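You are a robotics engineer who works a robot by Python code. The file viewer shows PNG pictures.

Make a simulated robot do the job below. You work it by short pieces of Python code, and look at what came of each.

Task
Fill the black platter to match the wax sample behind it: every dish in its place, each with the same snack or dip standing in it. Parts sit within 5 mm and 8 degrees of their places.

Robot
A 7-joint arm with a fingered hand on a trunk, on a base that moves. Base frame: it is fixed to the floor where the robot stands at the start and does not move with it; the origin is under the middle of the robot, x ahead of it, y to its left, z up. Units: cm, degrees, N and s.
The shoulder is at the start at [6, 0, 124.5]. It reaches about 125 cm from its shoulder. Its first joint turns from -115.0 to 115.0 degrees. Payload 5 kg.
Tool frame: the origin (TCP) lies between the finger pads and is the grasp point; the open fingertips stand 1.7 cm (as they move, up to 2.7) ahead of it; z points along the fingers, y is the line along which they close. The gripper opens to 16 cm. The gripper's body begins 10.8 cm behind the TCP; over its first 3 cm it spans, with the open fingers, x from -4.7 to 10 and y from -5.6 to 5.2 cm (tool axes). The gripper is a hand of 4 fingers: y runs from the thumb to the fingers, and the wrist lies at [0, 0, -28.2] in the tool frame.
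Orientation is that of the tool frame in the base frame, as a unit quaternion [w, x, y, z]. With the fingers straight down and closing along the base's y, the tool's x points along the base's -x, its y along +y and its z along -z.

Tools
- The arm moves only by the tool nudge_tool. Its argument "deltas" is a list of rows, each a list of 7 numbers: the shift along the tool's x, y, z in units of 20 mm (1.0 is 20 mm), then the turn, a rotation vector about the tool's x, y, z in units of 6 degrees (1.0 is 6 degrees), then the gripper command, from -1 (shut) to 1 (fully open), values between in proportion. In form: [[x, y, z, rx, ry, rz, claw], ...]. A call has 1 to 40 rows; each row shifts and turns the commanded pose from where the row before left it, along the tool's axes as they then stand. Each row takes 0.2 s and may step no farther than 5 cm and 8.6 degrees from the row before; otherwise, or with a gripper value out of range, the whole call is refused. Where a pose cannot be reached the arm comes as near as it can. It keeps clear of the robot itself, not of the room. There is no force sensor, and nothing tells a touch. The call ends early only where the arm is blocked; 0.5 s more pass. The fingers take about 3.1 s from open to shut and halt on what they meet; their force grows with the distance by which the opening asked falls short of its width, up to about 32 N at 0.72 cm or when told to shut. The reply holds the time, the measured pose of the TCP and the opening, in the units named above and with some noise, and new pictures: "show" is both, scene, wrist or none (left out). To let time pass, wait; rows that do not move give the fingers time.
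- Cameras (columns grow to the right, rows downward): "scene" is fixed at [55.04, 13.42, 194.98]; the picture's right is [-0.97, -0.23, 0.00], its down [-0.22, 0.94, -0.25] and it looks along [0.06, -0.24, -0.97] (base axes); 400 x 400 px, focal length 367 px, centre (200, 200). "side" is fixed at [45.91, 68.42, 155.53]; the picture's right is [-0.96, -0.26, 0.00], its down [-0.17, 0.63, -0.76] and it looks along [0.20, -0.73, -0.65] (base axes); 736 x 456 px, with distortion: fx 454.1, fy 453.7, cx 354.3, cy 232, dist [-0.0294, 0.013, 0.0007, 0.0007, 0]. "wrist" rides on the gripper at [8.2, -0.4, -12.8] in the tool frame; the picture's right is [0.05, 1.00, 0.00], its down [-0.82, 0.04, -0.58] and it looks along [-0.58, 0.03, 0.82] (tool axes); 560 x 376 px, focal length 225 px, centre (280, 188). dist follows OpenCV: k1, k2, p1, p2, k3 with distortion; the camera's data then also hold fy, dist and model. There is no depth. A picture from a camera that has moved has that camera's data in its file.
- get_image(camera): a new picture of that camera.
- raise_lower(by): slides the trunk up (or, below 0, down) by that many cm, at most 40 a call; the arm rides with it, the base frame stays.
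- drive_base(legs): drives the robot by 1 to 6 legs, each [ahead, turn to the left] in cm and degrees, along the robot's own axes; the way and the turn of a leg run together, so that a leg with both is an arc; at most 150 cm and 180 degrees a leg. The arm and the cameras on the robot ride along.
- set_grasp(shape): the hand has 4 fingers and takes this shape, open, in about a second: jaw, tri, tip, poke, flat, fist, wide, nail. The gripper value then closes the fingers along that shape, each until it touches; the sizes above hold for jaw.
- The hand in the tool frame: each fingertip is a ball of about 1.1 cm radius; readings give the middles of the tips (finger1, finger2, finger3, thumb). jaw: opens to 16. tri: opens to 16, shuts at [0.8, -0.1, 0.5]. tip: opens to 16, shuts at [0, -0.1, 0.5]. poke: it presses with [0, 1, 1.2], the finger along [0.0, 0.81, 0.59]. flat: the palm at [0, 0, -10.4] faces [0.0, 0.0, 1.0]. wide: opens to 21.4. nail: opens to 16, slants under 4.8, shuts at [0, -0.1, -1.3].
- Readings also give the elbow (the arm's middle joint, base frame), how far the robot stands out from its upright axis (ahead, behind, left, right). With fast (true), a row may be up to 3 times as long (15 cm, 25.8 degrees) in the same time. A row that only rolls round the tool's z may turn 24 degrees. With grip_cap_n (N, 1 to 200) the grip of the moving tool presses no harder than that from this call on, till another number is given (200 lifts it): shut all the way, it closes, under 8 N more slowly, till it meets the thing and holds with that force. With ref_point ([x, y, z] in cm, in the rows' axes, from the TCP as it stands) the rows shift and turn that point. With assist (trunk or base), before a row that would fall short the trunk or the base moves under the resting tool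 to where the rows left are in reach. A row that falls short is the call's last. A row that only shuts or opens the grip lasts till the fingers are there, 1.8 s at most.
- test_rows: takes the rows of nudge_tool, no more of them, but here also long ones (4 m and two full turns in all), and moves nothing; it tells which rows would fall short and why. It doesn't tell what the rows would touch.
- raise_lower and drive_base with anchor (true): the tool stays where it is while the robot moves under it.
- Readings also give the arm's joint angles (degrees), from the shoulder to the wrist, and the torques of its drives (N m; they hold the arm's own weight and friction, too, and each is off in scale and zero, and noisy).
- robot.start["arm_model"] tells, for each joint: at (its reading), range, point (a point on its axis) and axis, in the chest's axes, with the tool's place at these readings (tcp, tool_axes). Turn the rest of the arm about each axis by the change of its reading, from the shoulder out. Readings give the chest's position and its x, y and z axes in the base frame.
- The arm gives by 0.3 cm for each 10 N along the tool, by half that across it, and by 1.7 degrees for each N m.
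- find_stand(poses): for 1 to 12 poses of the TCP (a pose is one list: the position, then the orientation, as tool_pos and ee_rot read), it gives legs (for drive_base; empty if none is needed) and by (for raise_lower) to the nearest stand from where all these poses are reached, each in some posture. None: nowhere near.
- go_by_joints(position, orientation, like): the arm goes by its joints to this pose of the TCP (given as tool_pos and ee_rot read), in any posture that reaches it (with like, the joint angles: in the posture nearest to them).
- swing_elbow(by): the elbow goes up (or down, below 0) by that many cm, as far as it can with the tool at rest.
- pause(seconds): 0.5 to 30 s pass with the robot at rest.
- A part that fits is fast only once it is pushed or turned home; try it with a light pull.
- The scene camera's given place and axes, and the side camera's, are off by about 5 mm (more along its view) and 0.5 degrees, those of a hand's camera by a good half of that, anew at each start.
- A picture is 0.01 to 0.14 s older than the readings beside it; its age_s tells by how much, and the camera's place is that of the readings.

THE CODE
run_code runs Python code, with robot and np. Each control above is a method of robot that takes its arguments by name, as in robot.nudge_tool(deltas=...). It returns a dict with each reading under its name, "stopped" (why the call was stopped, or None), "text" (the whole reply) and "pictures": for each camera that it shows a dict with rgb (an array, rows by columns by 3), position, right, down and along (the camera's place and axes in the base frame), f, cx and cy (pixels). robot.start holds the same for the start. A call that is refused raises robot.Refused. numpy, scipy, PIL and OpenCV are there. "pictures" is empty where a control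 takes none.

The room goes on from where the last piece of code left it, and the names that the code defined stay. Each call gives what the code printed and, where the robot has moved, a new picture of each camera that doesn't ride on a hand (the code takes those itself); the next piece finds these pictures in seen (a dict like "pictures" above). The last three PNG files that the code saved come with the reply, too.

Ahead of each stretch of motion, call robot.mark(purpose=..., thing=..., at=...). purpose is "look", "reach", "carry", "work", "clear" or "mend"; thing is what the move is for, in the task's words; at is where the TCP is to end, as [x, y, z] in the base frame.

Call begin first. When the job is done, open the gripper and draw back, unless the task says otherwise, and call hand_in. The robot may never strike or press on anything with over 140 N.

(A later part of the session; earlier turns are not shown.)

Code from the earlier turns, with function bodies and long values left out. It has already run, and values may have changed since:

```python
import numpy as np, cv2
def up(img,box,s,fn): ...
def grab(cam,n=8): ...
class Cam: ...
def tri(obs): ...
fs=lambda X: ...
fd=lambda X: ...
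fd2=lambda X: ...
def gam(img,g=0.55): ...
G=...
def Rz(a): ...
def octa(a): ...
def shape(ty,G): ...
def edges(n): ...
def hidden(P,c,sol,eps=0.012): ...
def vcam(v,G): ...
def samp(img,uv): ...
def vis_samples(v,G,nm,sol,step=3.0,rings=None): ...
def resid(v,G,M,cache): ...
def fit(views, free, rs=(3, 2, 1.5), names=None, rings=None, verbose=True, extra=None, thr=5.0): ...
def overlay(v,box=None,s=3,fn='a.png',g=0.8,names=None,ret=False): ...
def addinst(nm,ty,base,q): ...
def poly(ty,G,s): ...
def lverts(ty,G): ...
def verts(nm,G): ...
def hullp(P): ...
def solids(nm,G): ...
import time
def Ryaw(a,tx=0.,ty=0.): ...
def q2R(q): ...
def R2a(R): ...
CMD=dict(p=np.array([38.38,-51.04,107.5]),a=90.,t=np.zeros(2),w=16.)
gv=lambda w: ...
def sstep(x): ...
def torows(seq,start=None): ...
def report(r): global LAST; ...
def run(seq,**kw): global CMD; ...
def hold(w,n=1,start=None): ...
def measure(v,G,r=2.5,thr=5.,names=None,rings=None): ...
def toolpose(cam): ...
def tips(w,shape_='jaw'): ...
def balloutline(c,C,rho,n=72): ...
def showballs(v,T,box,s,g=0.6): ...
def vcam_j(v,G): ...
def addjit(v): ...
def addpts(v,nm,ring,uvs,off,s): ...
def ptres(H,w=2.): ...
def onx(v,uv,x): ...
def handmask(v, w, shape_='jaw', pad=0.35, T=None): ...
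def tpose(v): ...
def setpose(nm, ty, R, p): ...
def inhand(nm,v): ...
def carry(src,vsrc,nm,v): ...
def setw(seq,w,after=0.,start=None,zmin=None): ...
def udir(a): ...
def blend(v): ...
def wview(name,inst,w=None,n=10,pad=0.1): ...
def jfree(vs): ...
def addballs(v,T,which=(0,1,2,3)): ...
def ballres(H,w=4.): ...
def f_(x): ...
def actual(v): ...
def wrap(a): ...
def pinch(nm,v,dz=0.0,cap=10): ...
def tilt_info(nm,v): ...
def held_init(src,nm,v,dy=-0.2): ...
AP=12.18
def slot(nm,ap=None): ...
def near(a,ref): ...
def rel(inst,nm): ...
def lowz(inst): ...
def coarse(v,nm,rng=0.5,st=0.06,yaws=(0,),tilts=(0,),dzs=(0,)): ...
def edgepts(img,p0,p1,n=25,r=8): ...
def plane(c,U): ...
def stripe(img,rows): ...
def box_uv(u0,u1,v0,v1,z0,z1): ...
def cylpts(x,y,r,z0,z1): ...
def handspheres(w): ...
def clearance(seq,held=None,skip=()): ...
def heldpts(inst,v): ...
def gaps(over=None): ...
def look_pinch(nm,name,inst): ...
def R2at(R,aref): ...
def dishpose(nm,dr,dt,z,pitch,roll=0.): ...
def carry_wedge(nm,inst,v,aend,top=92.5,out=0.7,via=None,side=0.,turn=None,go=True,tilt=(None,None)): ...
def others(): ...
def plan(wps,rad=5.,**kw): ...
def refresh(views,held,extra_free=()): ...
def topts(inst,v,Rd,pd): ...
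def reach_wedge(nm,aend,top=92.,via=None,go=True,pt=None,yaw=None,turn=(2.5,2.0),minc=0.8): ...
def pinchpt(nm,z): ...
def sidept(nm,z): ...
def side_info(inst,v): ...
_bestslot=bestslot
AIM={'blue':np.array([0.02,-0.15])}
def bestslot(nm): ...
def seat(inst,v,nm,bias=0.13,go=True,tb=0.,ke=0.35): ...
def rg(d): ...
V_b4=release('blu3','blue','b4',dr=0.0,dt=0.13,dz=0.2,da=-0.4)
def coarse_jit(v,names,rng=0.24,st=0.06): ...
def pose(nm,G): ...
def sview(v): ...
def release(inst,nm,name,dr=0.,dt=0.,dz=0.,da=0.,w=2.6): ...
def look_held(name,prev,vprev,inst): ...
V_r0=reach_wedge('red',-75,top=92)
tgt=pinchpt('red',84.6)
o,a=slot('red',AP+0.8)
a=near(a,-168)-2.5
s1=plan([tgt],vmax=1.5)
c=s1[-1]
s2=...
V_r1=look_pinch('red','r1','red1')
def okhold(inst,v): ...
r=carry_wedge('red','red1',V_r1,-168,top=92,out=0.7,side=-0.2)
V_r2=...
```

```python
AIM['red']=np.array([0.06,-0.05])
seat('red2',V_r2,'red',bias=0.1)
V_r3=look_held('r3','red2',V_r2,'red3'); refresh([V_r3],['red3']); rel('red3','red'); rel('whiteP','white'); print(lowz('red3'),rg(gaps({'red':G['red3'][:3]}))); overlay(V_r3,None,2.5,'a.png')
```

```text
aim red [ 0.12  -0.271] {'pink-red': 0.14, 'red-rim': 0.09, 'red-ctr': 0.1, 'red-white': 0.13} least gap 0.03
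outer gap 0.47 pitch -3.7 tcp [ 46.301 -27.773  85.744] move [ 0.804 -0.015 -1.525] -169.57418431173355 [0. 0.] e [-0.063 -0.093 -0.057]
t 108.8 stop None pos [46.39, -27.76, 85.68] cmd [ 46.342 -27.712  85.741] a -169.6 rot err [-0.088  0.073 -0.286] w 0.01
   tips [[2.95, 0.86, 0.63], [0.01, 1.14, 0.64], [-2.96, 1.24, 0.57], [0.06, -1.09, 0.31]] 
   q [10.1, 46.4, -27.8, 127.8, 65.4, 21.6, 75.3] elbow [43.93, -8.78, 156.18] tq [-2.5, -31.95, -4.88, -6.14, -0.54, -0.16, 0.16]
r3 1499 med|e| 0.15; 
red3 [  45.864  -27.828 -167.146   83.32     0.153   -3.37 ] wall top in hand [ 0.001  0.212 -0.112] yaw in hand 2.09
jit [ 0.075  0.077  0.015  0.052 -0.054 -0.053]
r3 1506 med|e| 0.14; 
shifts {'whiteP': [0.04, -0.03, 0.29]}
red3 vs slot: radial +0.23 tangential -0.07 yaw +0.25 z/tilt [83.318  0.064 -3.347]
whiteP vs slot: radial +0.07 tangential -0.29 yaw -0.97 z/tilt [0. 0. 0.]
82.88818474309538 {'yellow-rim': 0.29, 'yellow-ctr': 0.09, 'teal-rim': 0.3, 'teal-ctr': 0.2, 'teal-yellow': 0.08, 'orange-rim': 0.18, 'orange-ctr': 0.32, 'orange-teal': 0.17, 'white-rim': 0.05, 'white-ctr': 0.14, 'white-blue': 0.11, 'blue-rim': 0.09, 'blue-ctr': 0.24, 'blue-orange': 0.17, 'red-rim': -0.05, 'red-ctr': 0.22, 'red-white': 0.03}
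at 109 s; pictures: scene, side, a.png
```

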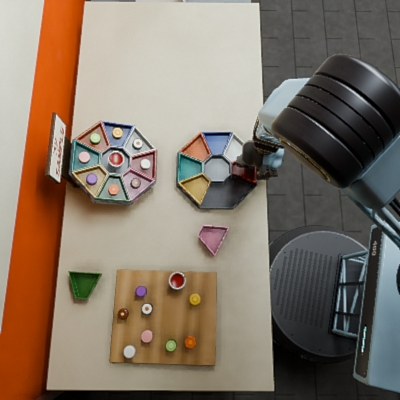

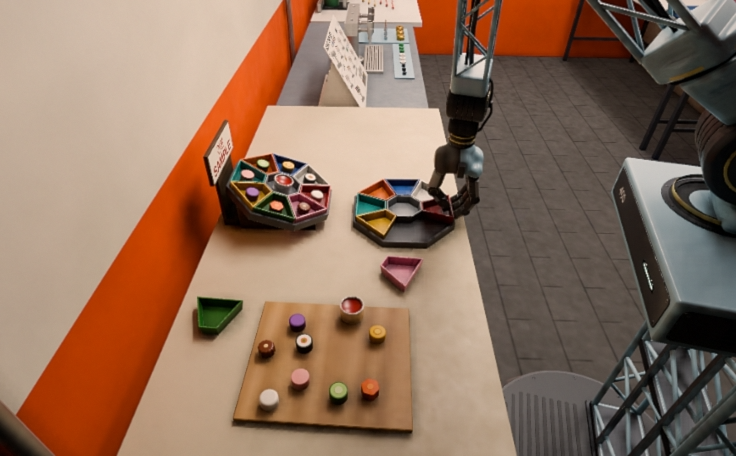

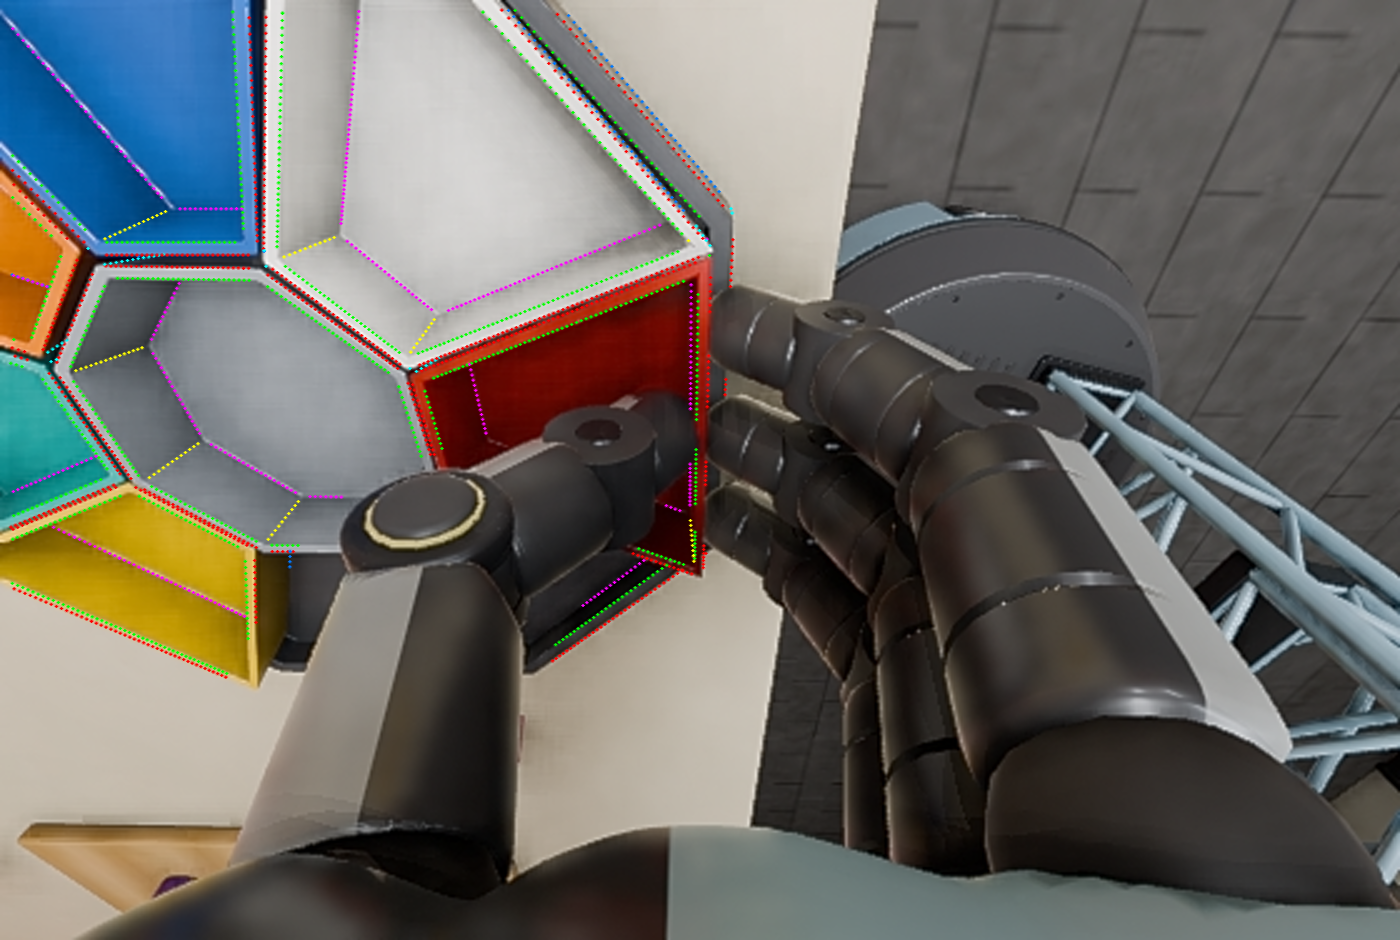

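```python
V_r4=release('red3','red','r4')
overlay(V_r4,None,2.5,'a.png')
```

```text
t 110.3 stop None pos [46.39, -27.78, 85.68] cmd [ 46.342 -27.712  85.741] a -169.6 rot err [-0.088  0.073 -0.286] w 2.44
   tips [[2.98, 2.23, 0.71], [0.06, 2.38, 0.6], [-2.96, 2.39, 0.66], [-0.06, -2.51, 0.34]] 
   q [10.2, 46.4, -27.7, 127.8, 65.5, 21.6, 75.2] elbow [43.77, -8.82, 155.92] tq [-3.43, -32.45, -5.14, -5.94, -0.6, -0.24, 0.3]
r4 1558 med|e| 0.16; 
r4 1557 med|e| 0.15; 
shifts {}
yellowP vs slot: radial -0.10 tangential -0.04 yaw -0.17 z/tilt [0. 0. 0.]
tealP vs slot: radial -0.11 tangential -0.04 yaw -0.14 z/tilt [0. 0. 0.]
orangeP vs slot: radial -0.01 tangential -0.12 yaw +0.22 z/tilt [0. 0. 0.]
whiteP vs slot: radial +0.08 tangential -0.26 yaw -0.73 z/tilt [0. 0. 0.]
blueP vs slot: radial +0.02 tangential -0.14 yaw +1.09 z/tilt [0. 0. 0.]
redP vs slot: radial +0.13 tangential -0.06 yaw +0.33 z/tilt [0. 0. 0.]
free fit z/tilt [82.88  -0.126  0.282] floor 82.89290740767206
{'yellow-rim': 0.29, 'yellow-ctr': 0.09, 'teal-rim': 0.31, 'teal-ctr': 0.2, 'teal-yellow': 0.08, 'orange-rim': 0.2, 'orange-ctr': 0.32, 'orange-teal': 0.18, 'white-rim': 0.07, 'white-ctr': 0.16, 'white-blue': 0.11, 'blue-rim': 0.1, 'blue-ctr': 0.24, 'blue-orange': 0.15, 'red-rim': 0.05, 'red-ctr': 0.11, 'red-white': 0.02} ctr [-0.183  0.059 90.116]
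at 110 s; pictures: scene, side, a.png
```

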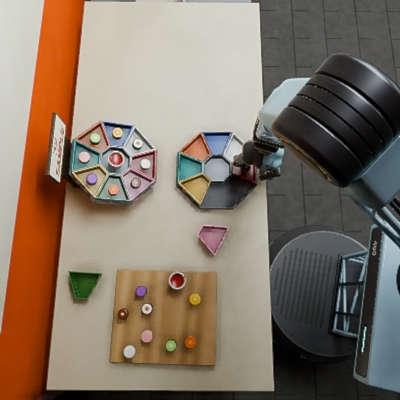

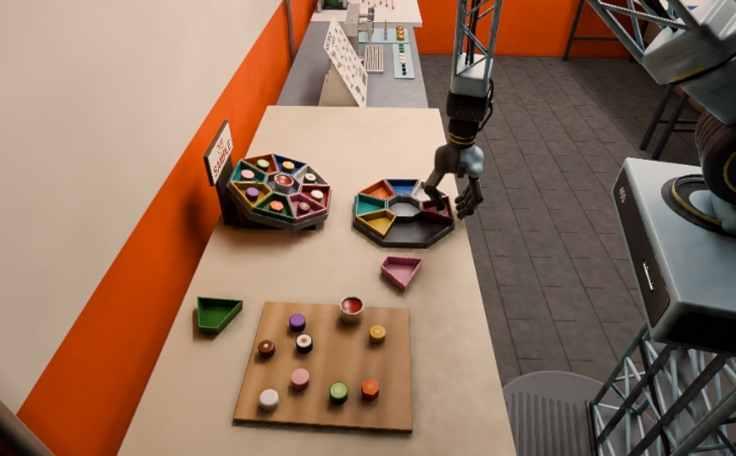

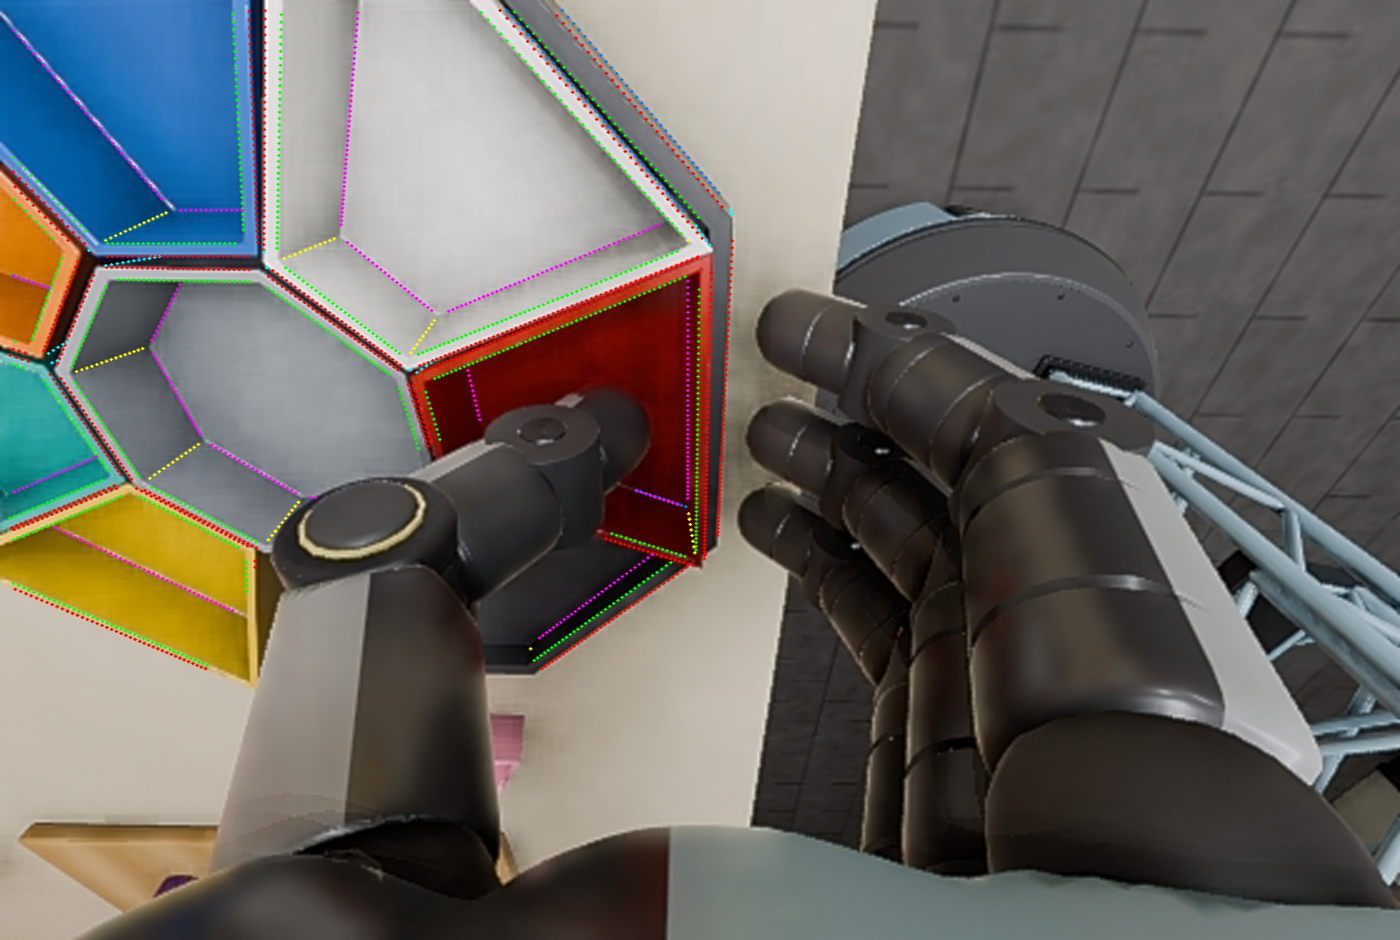

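```python
tgt=pinchpt('pink',84.6); o,a=slot('pink',AP+0.8); a=near(a,-212)-2.5; c=CMD['p']
s1=plan([[c[0],c[1],91],[tgt[0],tgt[1],91],tgt],a=near(G['pink'][2],-194),rad=[(3,7),(7,3.5)],turn=(2.5,4))
s2=plan([[tgt[0],tgt[1],92],[o[0],o[1],92],[o[0],o[1],85.7]],a=a,rad=[(4,7),(7,2.5)],turn=(4,4),vmax=4.2,acc=1.0,start=s1[-1])
tr=robot.test_rows(deltas=torows(s1+s2))['text']; print(len(s1),len(s2),tr)
if tr.startswith('every'):
    V_p0=reach_wedge('pink',-194,top=91)
    if V_p0: overlay(V_p0,None,2.5,'a.png')
```

```text
11 11 every row is in reach
fingertips at the last pose, as now bent (base frame): [[43.5, -19.5, 85.0], [45.1, -17.0, 85.1], [46.8, -14.6, 85.0], [49.2, -19.9, 85.3]]
11 every row is in reach {'sample': 19.0, 'sign': 38.6, 'wall': 47.1, 'dip': 9.8, 'snacks': 4.2}
t 113.0 stop None pos [51.32, -3.05, 87.54] cmd [51.377 -2.859 87.6  ] a -194.4 rot err [ 0.161 -0.02  -0.028] w 2.48
   tips [[2.98, 2.23, 0.71], [0.06, 2.38, 0.6], [-2.99, 2.29, 0.62], [-0.06, -2.51, 0.34]] 
   q [-24.4, 44.1, -31.6, 133.2, 72.5, 22.4, 123.8] elbow [41.11, 13.44, 157.93] tq [-0.31, -30.81, -4.46, -4.5, -0.81, -0.1, 0.35]
pink_h 247 med|e| 0.16; 
pink [ 51.353  -2.996 165.614] moved by [ 0.025 -0.149  0.022]
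at 113 s; pictures: scene, side, a.png
```

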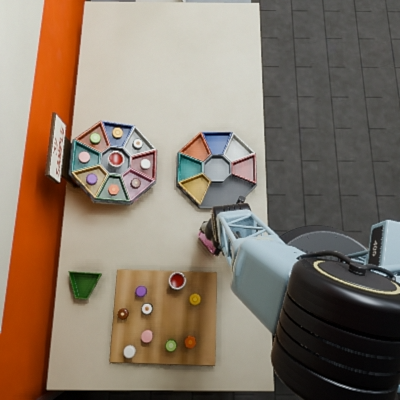

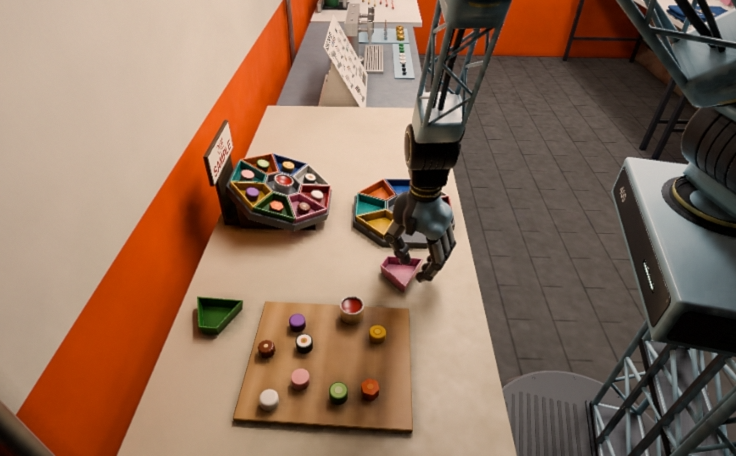

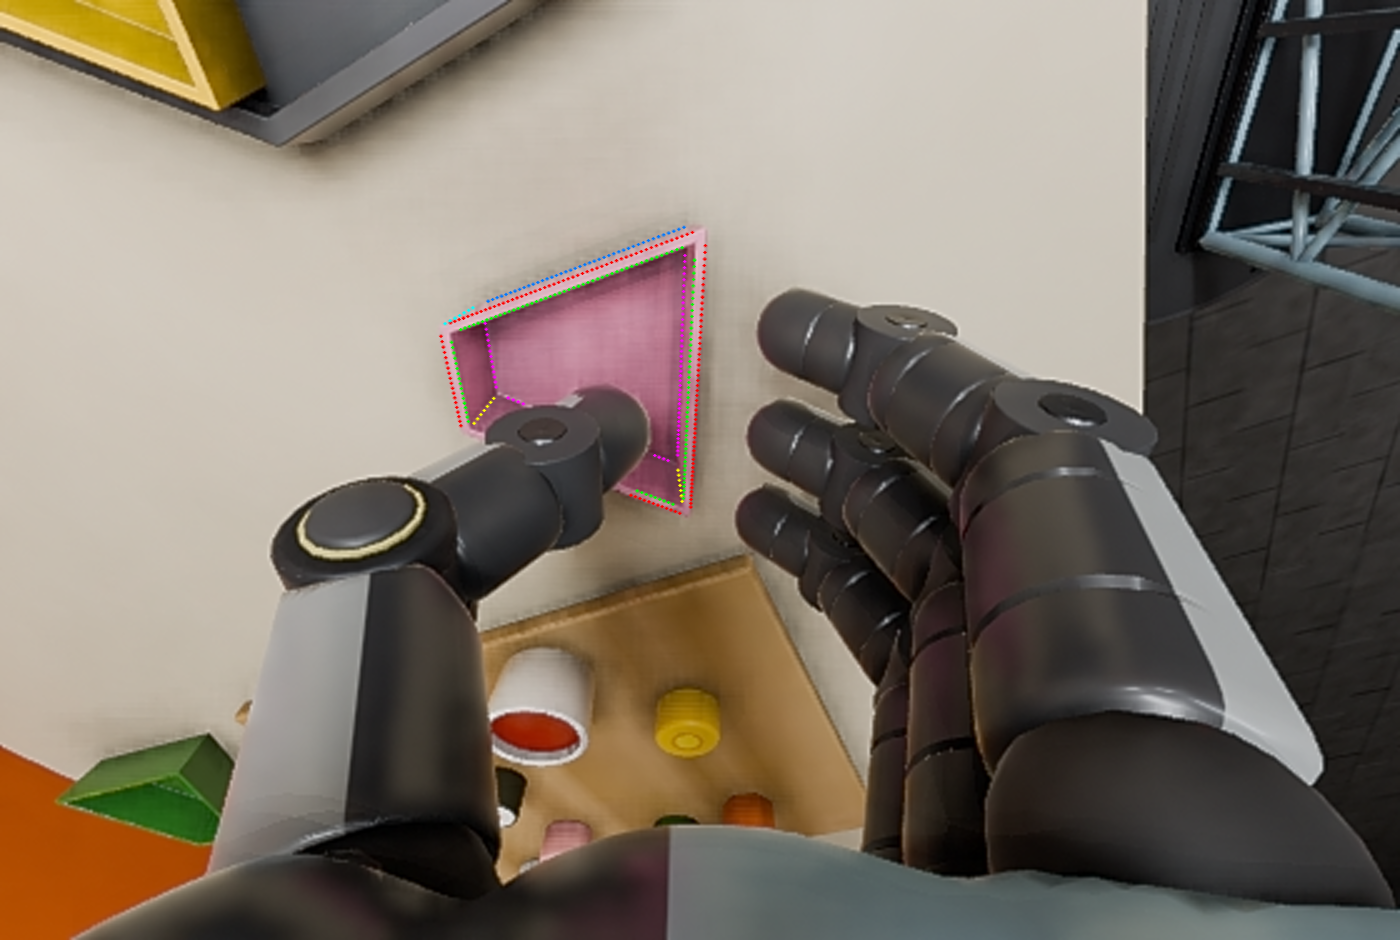

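```python
pinch('pink',V_p0,dz=0.04); time.sleep(0.3)
V_p1=look_pinch('pink','p1','pin1'); overlay(V_p1,(130,40,450,280),3,'b.png')
if okhold('pin1',V_p1):
    r=carry_wedge('pink','pin1',V_p1,-212,top=90.5,out=0.7,side=-0.1,turn=(3,3))
    if r:
        V_p2=look_held('p2','pin1',V_p1,'pin2'); refresh([V_r4,V_p2],['pin2']); rel('pin2','pink'); overlay(V_p2,None,2.8,'a.png')
```

```text
actual [51.28  -3.023 87.504] 165.72700585960274 target [51.402 -3.008 84.604] 165.61360142188101
t 115.7 stop None pos [51.41, -3.1, 84.59] cmd [51.5   -2.844 84.7  ] a -194.5 rot err [ 0.161 -0.02  -0.141] w 0.0
   tips [[3.04, 0.88, 0.62], [-0.05, 0.99, 0.61], [-3.07, 1.14, 0.61], [-0.11, -1.17, 0.43]] 
   q [-20.7, 46.8, -27.2, 132.3, 78.7, 19.8, 117.8] elbow [43.31, 12.0, 155.75] tq [-1.79, -31.91, -4.54, -3.74, -0.68, -0.05, 0.36]
p1 239 med|e| 0.11; 
pin1 [ 51.198  -2.949 168.122  82.106   0.419  -0.353] wall top in hand [-0.083  0.169 -0.05 ] yaw in hand 2.41
aim pink [ 0.115 -0.026] {'green-pink': 0.19, 'pink-rim': 0.09, 'pink-ctr': 0.08, 'pink-red': 0.19} least gap 0.02
12 every row is in reach {'sample': 18.2, 'sign': 37.8, 'wall': 46.3, 'dip': 9.1, 'snacks': 4.1}
t 118.7 stop None pos [47.09, -18.44, 87.29] cmd [ 47.199 -18.285  87.304] a -214.7 rot err [0.198 0.362 0.122] w 0.0
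   tips [[3.04, 0.88, 0.62], [-0.05, 0.99, 0.61], [-3.07, 1.14, 0.61], [-0.11, -1.17, 0.43]] 
   q [-8.4, 46.5, -36.3, 133.6, 77.3, 25.6, 120.5] elbow [44.81, 3.08, 156.28] tq [-1.97, -30.39, -7.03, -3.6, -0.58, -0.24, 0.32]
p2 1538 med|e| 0.15; 
pin2 [ 46.881 -18.184 147.09   84.718   0.723  -2.322] wall top in hand [-0.08   0.145 -0.069] yaw in hand 1.81
jit [ 0.02   0.021  0.092  0.03  -0.041 -0.015]
r4 1559 med|e| 0.15; p2 1542 med|e| 0.14; 
shifts {'orangeP': [0.02, 0.01, 0.13]}
pin2 vs slot: radial +0.95 tangential +0.03 yaw -0.56 z/tilt [84.729  0.734 -2.326]
at 119 s; pictures: scene, side, b.png, a.png
```

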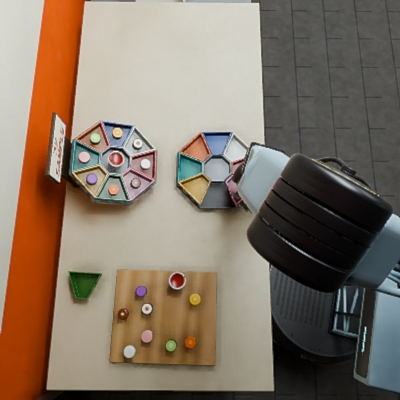

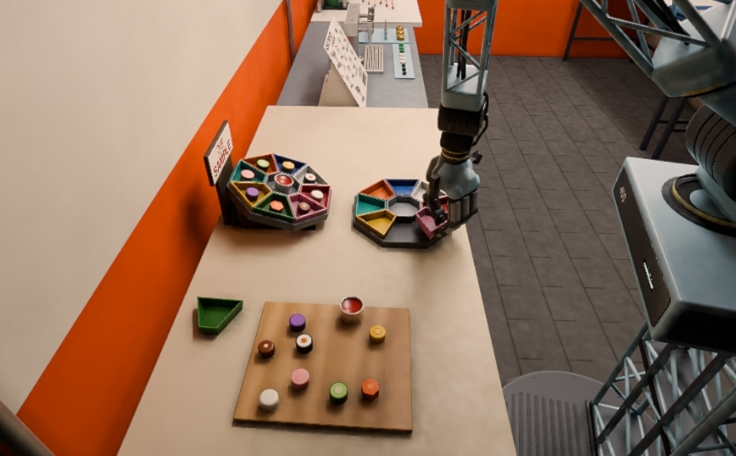

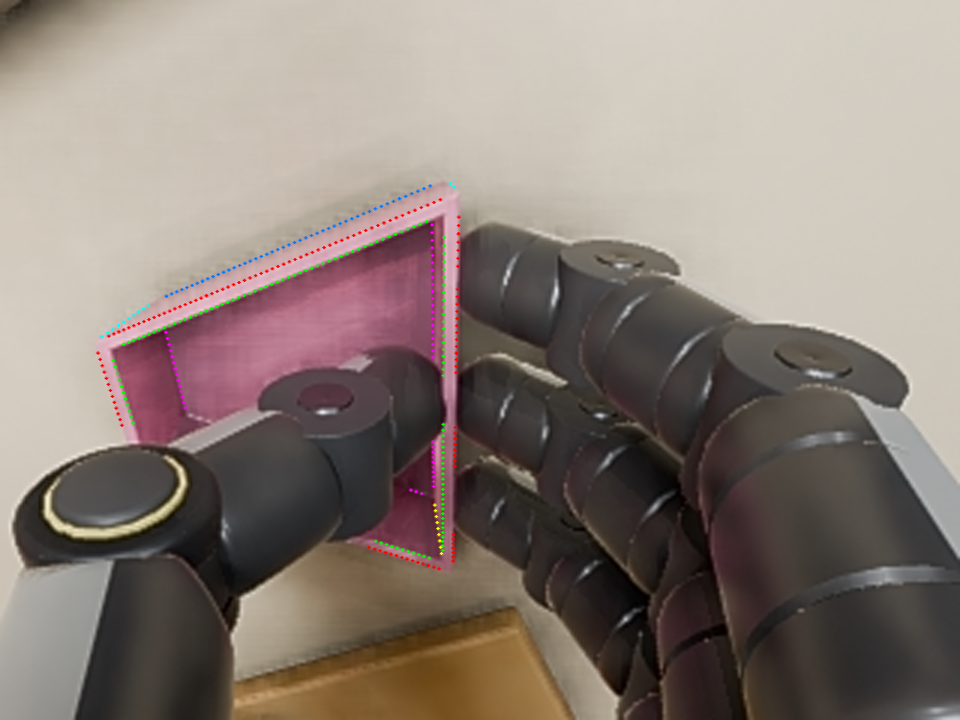

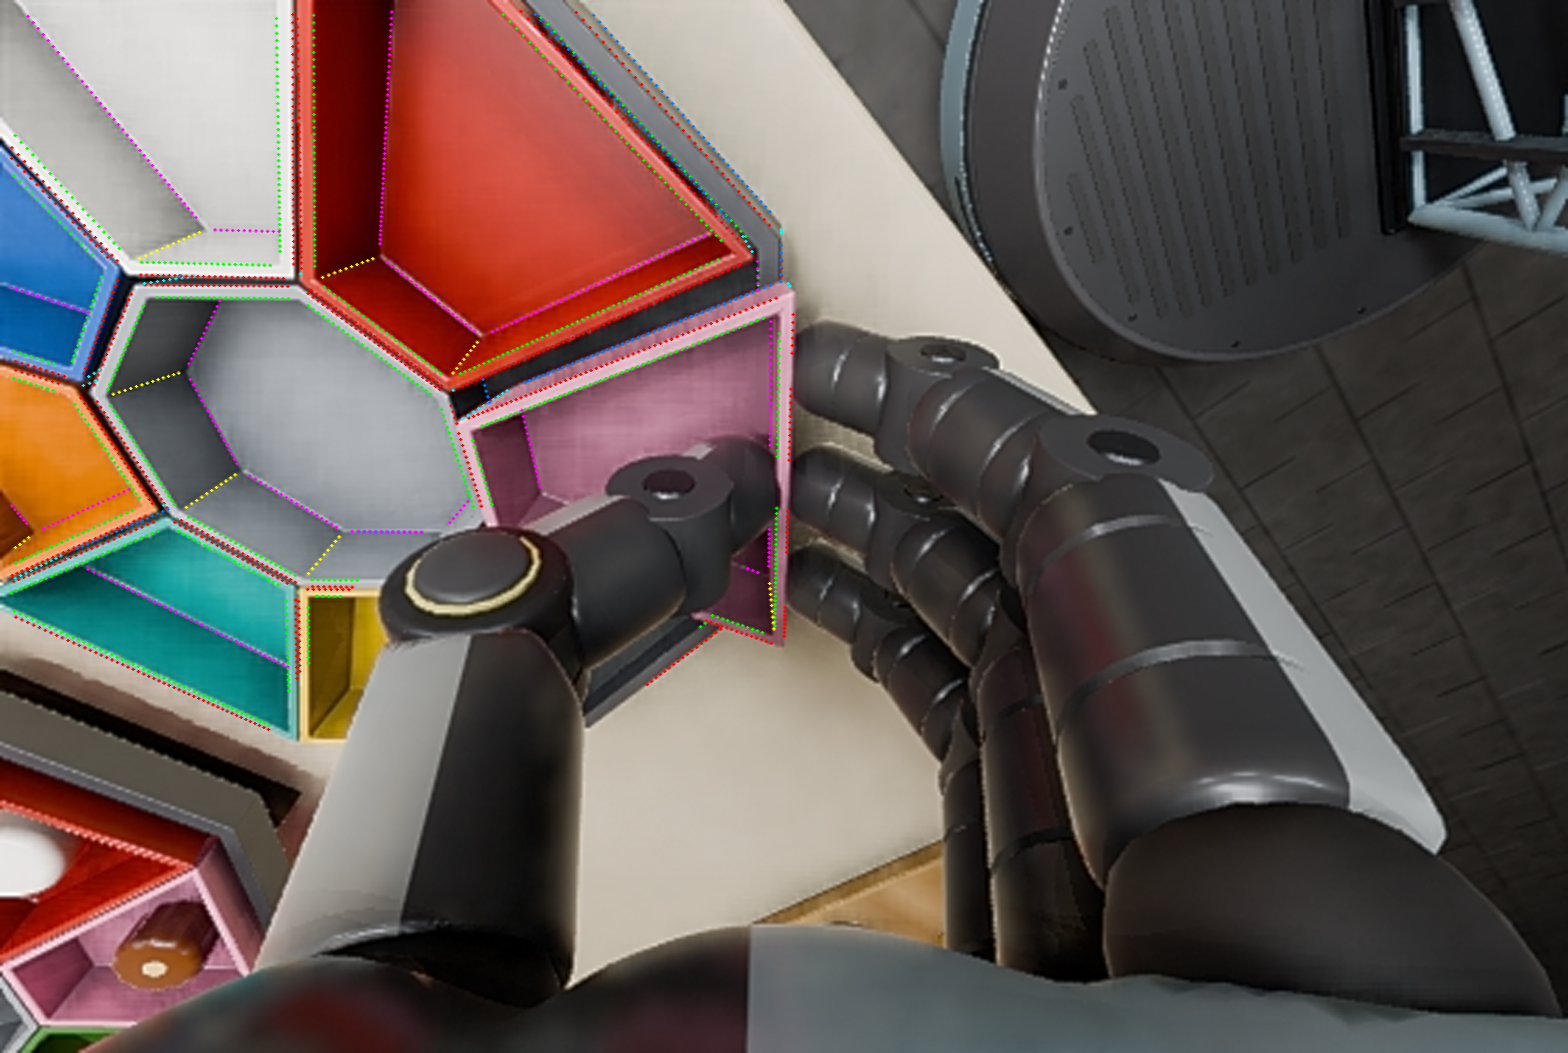

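```python
AIM['pink']=np.array([0.08,0.03])
seat('pin2',V_p2,'pink',bias=0.08)
V_p3=look_held('p3','pin2',V_p2,'pin3'); refresh([V_p3],['pin3']); rel('pin3','pink'); print(lowz('pin3'),rg(gaps({'pink':G['pin3'][:3]}))); overlay(V_p3,None,2.5,'a.png')
```

```text
aim pink [ 0.109 -0.022] {'green-pink': 0.2, 'pink-rim': 0.1, 'pink-ctr': 0.08, 'pink-red': 0.2} least gap 0.02
outer gap 0.39 pitch -2.3 tcp [ 47.716 -18.813  85.716] move [ 0.608 -0.475 -1.536] -214.20515676325144 [-0.024 -0.734] e [-0.141 -0.082 -0.142]
t 119.9 stop None pos [47.83, -18.71, 85.99] cmd [ 47.807 -18.76   85.769] a -214.2 rot err [0.179 0.686 0.101] w 0.0
   tips [[3.04, 0.88, 0.62], [-0.05, 0.99, 0.61], [-3.07, 1.14, 0.61], [-0.11, -1.17, 0.43]] 
   q [-6.6, 48.1, -34.6, 132.1, 79.0, 25.8, 118.3] elbow [45.8, 1.86, 155.05] tq [-2.38, -29.54, -7.57, -4.6, -0.61, -0.21, 0.18]
p3 1542 med|e| 0.15; 
pin3 [ 47.615 -18.533 147.746  83.356   0.031  -2.705] wall top in hand [-0.088  0.145 -0.065] yaw in hand 1.93
jit [ 0.036 -0.02   0.091  0.031 -0.002  0.009]
p3 1545 med|e| 0.14; 
shifts {'ctrP': [0.02, -0.01, -0.03], 'yellowP': [0.02, -0.0, 0.21], 'orangeP': [0.05, 0.0, 0.08], 'blueP': [0.03, -0.02, -0.01], 'redP': [0.03, -0.01, -0.06]}
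pin3 vs slot: radial +0.14 tangential -0.06 yaw +0.09 z/tilt [83.381  0.046 -2.72 ]
83.03158588725125 {'yellow-rim': 0.28, 'yellow-ctr': 0.11, 'teal-rim': 0.28, 'teal-ctr': 0.19, 'teal-yellow': 0.07, 'orange-rim': 0.13, 'orange-ctr': 0.33, 'orange-teal': 0.15, 'white-rim': 0.05, 'white-ctr': 0.17, 'white-blue': 0.12, 'blue-rim': 0.06, 'blue-ctr': 0.26, 'blue-orange': 0.21, 'red-rim': 0.1, 'red-ctr': 0.11, 'red-white': 0.01, 'pink-rim': 0.06, 'pink-ctr': 0.14, 'pink-red': 0.27}
at 120 s; pictures: scene, side, a.png
```

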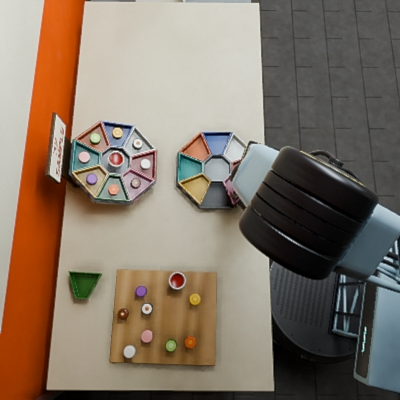

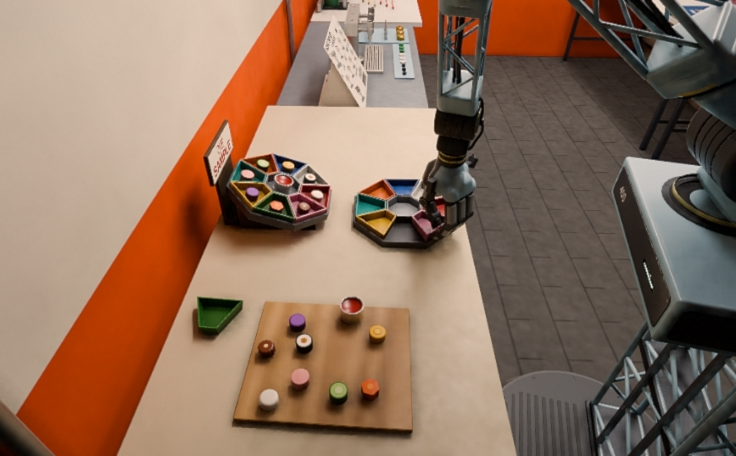

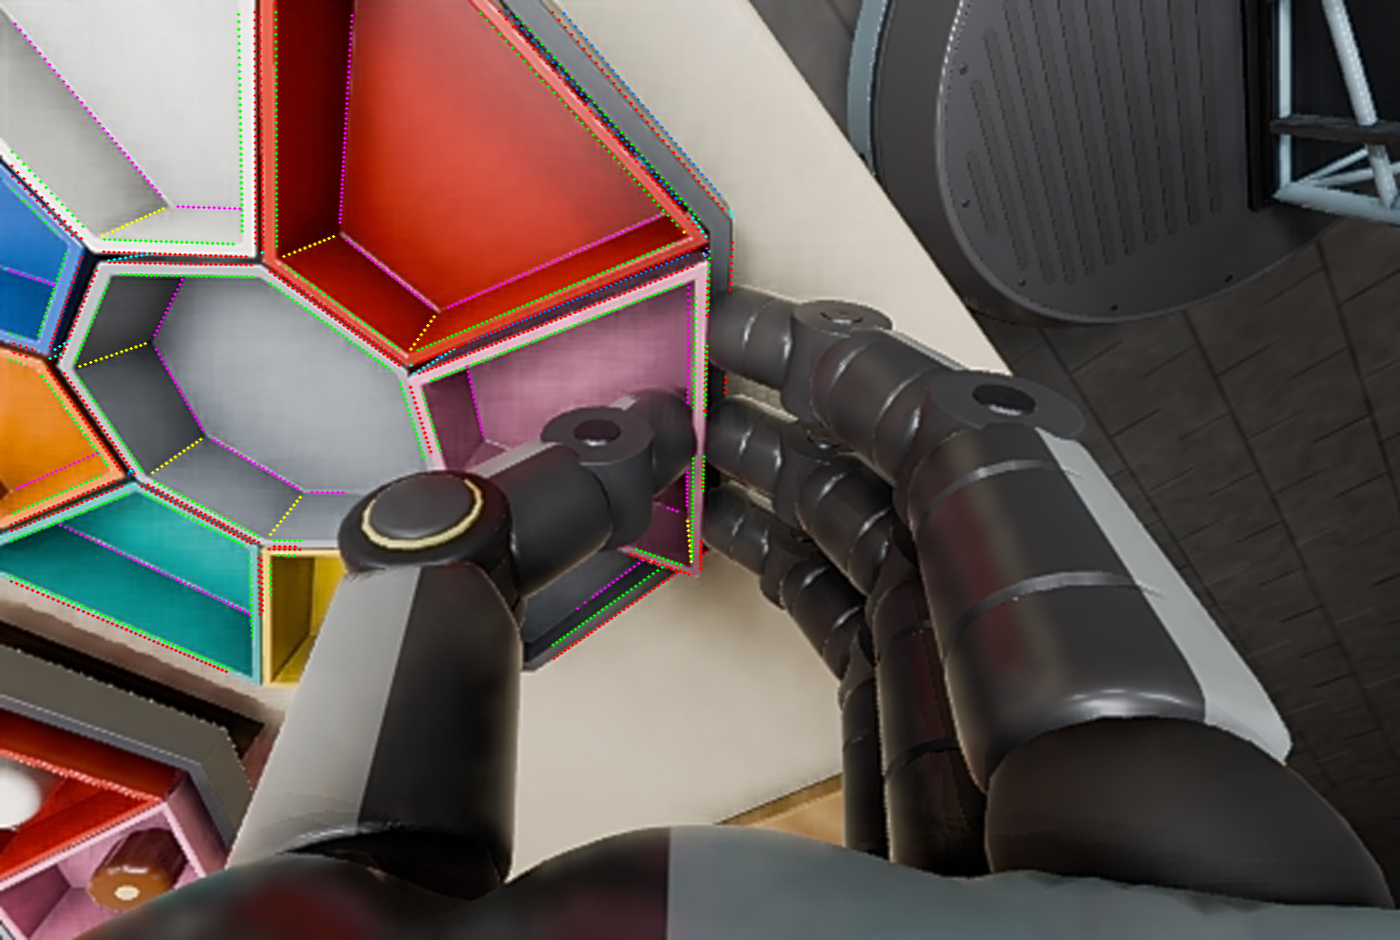

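```python
V_p4=release('pin3','pink','p4',dt=0.1,dz=-0.1)
_bestslot('green')
overlay(V_p4,None,2.5,'a.png')
```

```text
t 120.3 stop None pos [47.81, -18.73, 85.96] cmd [ 47.753 -18.844  85.669] a -214.2 rot err [0.091 0.12  0.256] w 0.0
   tips [[2.99, 0.77, 0.59], [-0.05, 0.99, 0.61], [-3.07, 1.14, 0.61], [-0.11, -1.17, 0.43]] 
   q [-6.1, 48.2, -34.5, 132.0, 79.2, 26.1, 118.0] elbow [45.78, 1.89, 155.11] tq [-2.94, -29.1, -6.21, -4.61, -0.66, -0.65, 0.35]
t 121.7 stop None pos [47.91, -18.99, 85.57] cmd [ 47.753 -18.844  85.669] a -214.2 rot err [-0.065  0.167  0.102] w 2.64
   tips [[2.98, 2.43, 0.55], [-0.04, 2.31, 0.58], [-2.97, 2.3, 0.61], [0.06, -2.62, 0.38]] 
   q [-6.0, 48.3, -34.4, 131.8, 79.3, 26.0, 117.7] elbow [45.45, 1.54, 155.17] tq [-2.81, -32.54, -6.55, -3.75, -0.71, -0.17, 0.1]
p4 1559 med|e| 0.17; 
p4 1582 med|e| 0.14; 
shifts {'ctrP': [0.09, -0.05, 0.35], 'blueP': [0.02, 0.01, 0.23]}
yellowP vs slot: radial -0.08 tangential -0.07 yaw +0.06 z/tilt [0. 0. 0.]
tealP vs slot: radial -0.09 tangential -0.06 yaw -0.16 z/tilt [0. 0. 0.]
orangeP vs slot: radial +0.03 tangential -0.08 yaw +0.60 z/tilt [0. 0. 0.]
whiteP vs slot: radial +0.09 tangential -0.24 yaw -0.71 z/tilt [0. 0. 0.]
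blueP vs slot: radial +0.06 tangential -0.09 yaw +1.28 z/tilt [0. 0. 0.]
redP vs slot: radial +0.10 tangential -0.03 yaw +0.31 z/tilt [0. 0. 0.]
pinkP vs slot: radial -0.03 tangential +0.06 yaw +2.15 z/tilt [0. 0. 0.]
free fit z/tilt [82.951 -0.005 -0.465] floor 82.89290740767206
{'yellow-rim': 0.28, 'yellow-ctr': 0.09, 'teal-rim': 0.29, 'teal-ctr': 0.09, 'teal-yellow': 0.05, 'orange-rim': 0.12, 'orange-ctr': 0.22, 'orange-teal': 0.13, 'white-rim': 0.06, 'white-ctr': 0.17, 'white-blue': 0.13, 'blue-rim': 0.04, 'blue-ctr': 0.19, 'blue-orange': 0.18, 'red-rim': 0.08, 'red-ctr': 0.2, 'red-white': 0.0, 'pink-rim': 0.05, 'pink-ctr': 0.03, 'pink-red': 0.05} ctr [-0.051 -0.007 90.448]
aim green [ 0.089 -0.122] {'yellow-green': 0.12, 'green-rim': 0.12, 'green-ctr': 0.22, 'green-pink': 0.12} least gap 0.00
at 122 s; pictures: scene, side, a.png
```

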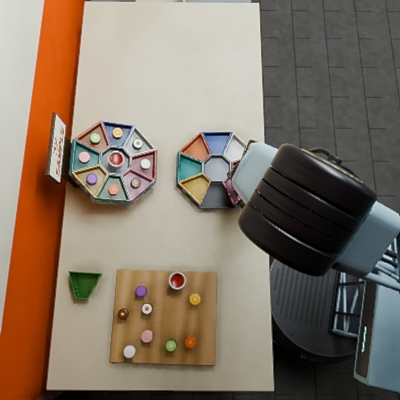

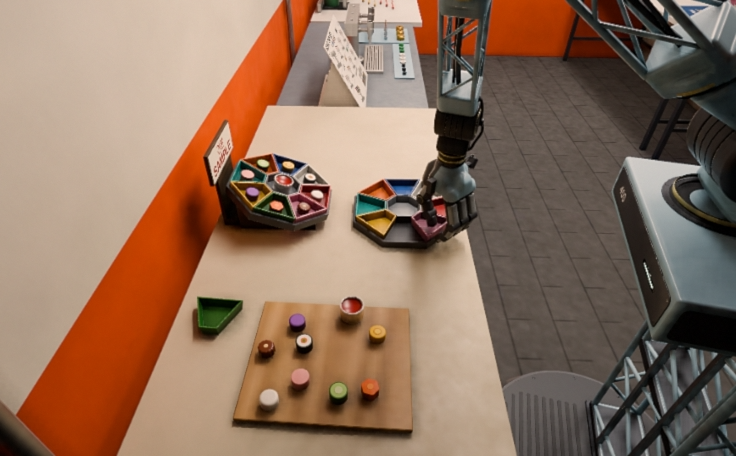

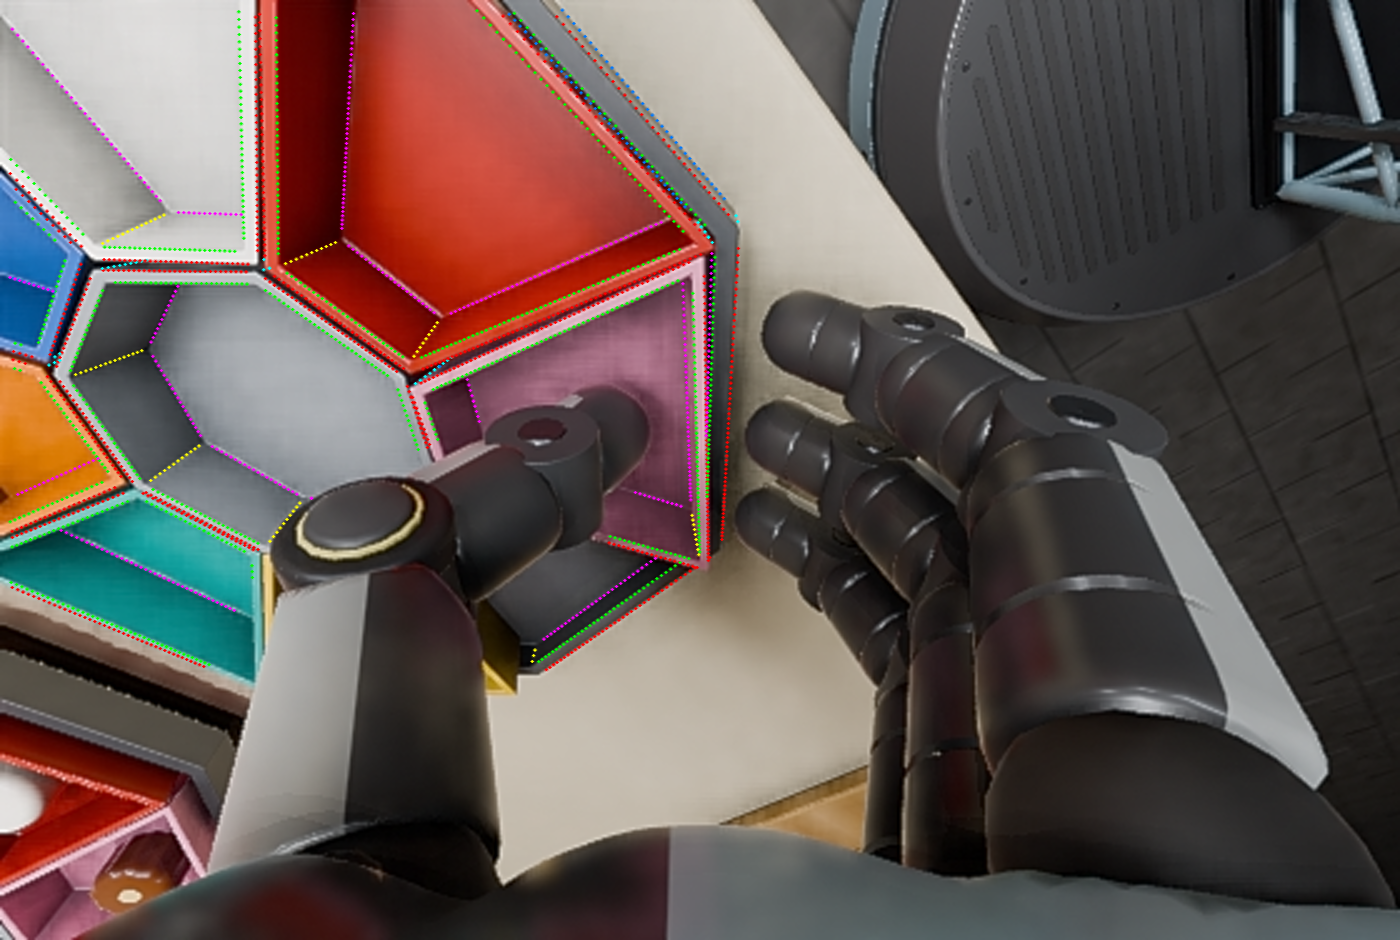

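```python
V_g0=reach_wedge('green',-80,top=93,via=(72,4,93),minc=1.5)
if V_g0: overlay(V_g0,None,2.5,'a.png')
```

```text
23 every row is in reach {'sample': 8.7, 'sign': 10.3, 'wall': 2.4, 'dip': 6.4, 'snacks': 2.0}
t 126.8 stop None pos [88.72, 15.28, 87.41] cmd [88.99  15.254 87.6  ] a -80.1 rot err [ 0.01  -0.114 -0.097] w 2.65
   tips [[2.98, 2.43, 0.55], [-0.04, 2.31, 0.58], [-2.97, 2.3, 0.61], [0.06, -2.62, 0.38]] 
   q [-21.5, 65.6, -21.0, 67.3, 24.8, 51.3, 76.4] elbow [50.46, 15.52, 141.42] tq [-2.19, -49.84, -5.53, -13.87, -0.64, -0.12, 0.25]
green_h 260 med|e| 0.18; 
green [ 88.894  15.091 -80.543] moved by [-0.104 -0.114 -0.43 ]
at 127 s; pictures: scene, side, a.png
```

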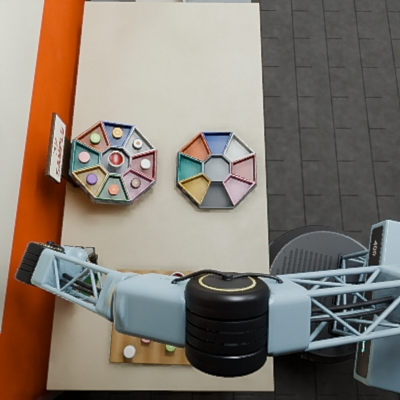

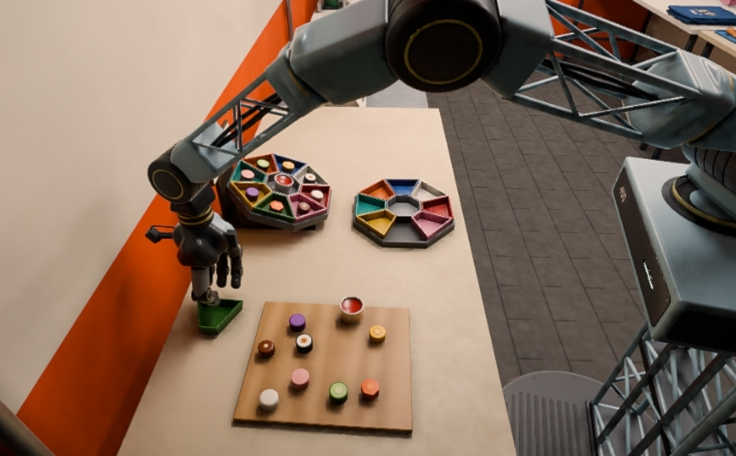

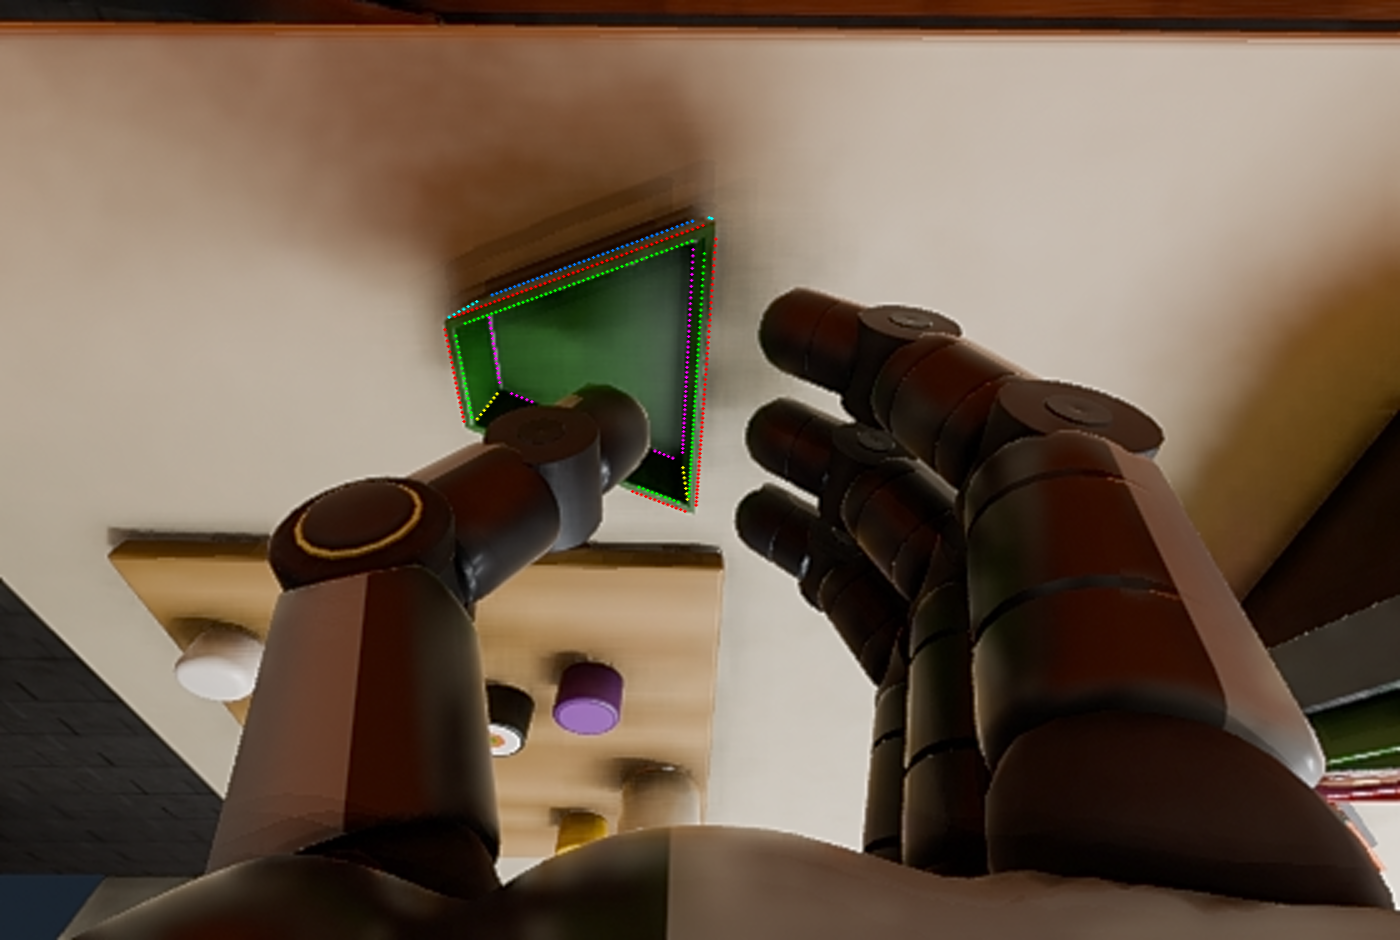

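```python
pinch('green',V_g0,dz=0.04); time.sleep(0.3)
V_g1=look_pinch('green','g1','gre1'); overlay(V_g1,(130,40,450,280),3,'b.png')
if okhold('gre1',V_g1):
    r=carry_wedge('green','gre1',V_g1,102,top=93,out=1.0,turn=(3,4.5))
    if r:
        V_g2=look_held('g2','gre1',V_g1,'gre2'); refresh([V_p4,V_g2],['gre2']); rel('gre2','green'); rel('pinkP','pink'); rel('yellowP','yellow'); overlay(V_g2,None,2.8,'a.png')
```

```text
actual [88.703 15.231 87.367] -79.95803092643358 target [88.886 15.14  84.604] -80.54285702437068
t 129.9 stop None pos [89.09, 15.12, 84.89] cmd [89.173 15.163 84.836] a -80.7 rot err [ 0.009 -0.114 -0.215] w 0.12
   tips [[3.02, 1.08, 0.61], [0.01, 1.03, 0.58], [-2.93, 0.89, 0.62], [0.01, -1.18, 0.31]] 
   q [-21.1, 68.0, -20.6, 66.1, 25.2, 50.2, 76.8] elbow [51.38, 15.87, 139.38] tq [-2.92, -49.26, -5.84, -14.45, -0.65, -0.08, 0.28]
g1 234 med|e| 0.12; 
gre1 [ 89.041  14.903 -81.184  82.186  -0.083   0.048] wall top in hand [-0.034  0.13   0.114] yaw in hand -0.74
aim green [ 0.089 -0.122] {'yellow-green': 0.12, 'green-rim': 0.12, 'green-ctr': 0.22, 'green-pink': 0.12} least gap 0.00
30 every row is in reach {'sample': 7.5, 'sign': 11.0, 'wall': 2.3, 'dip': 6.0, 'snacks': 1.3}
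t 136.6 stop None pos [55.23, -12.43, 87.48] cmd [ 55.2   -12.347  87.467] a 103.4 rot err [ 0.013 -0.114  0.188] w 0.08
   tips [[3.02, 1.08, 0.61], [0.01, 1.03, 0.58], [-2.93, 0.89, 0.62], [-0.03, -1.24, 0.39]] 
   q [26.7, 41.8, 14.4, 125.9, -36.4, 16.1, -83.8] elbow [39.03, -15.47, 159.04] tq [-2.83, -33.23, 6.19, -5.78, -0.69, -0.19, 0.35]
g2 1536 med|e| 0.16; 
gre2 [ 55.516 -12.424 100.67   84.218  -2.921   2.841] wall top in hand [-0.202  0.003  0.632] yaw in hand -2.71
jit [ 0.09  -0.08   0.013  0.046  0.03   0.038]
p4 1581 med|e| 0.14; g2 1539 med|e| 0.15; 
shifts {'blueP': [0.04, -0.0, 0.32]}
gre2 vs slot: radial +0.87 tangential -0.35 yaw -1.75 z/tilt [84.276 -2.537  1.815]
pinkP vs slot: radial -0.04 tangential +0.06 yaw +2.16 z/tilt [0. 0. 0.]
yellowP vs slot: radial -0.10 tangential -0.07 yaw +0.12 z/tilt [0. 0. 0.]
at 137 s; pictures: scene, side, b.png, a.png
```

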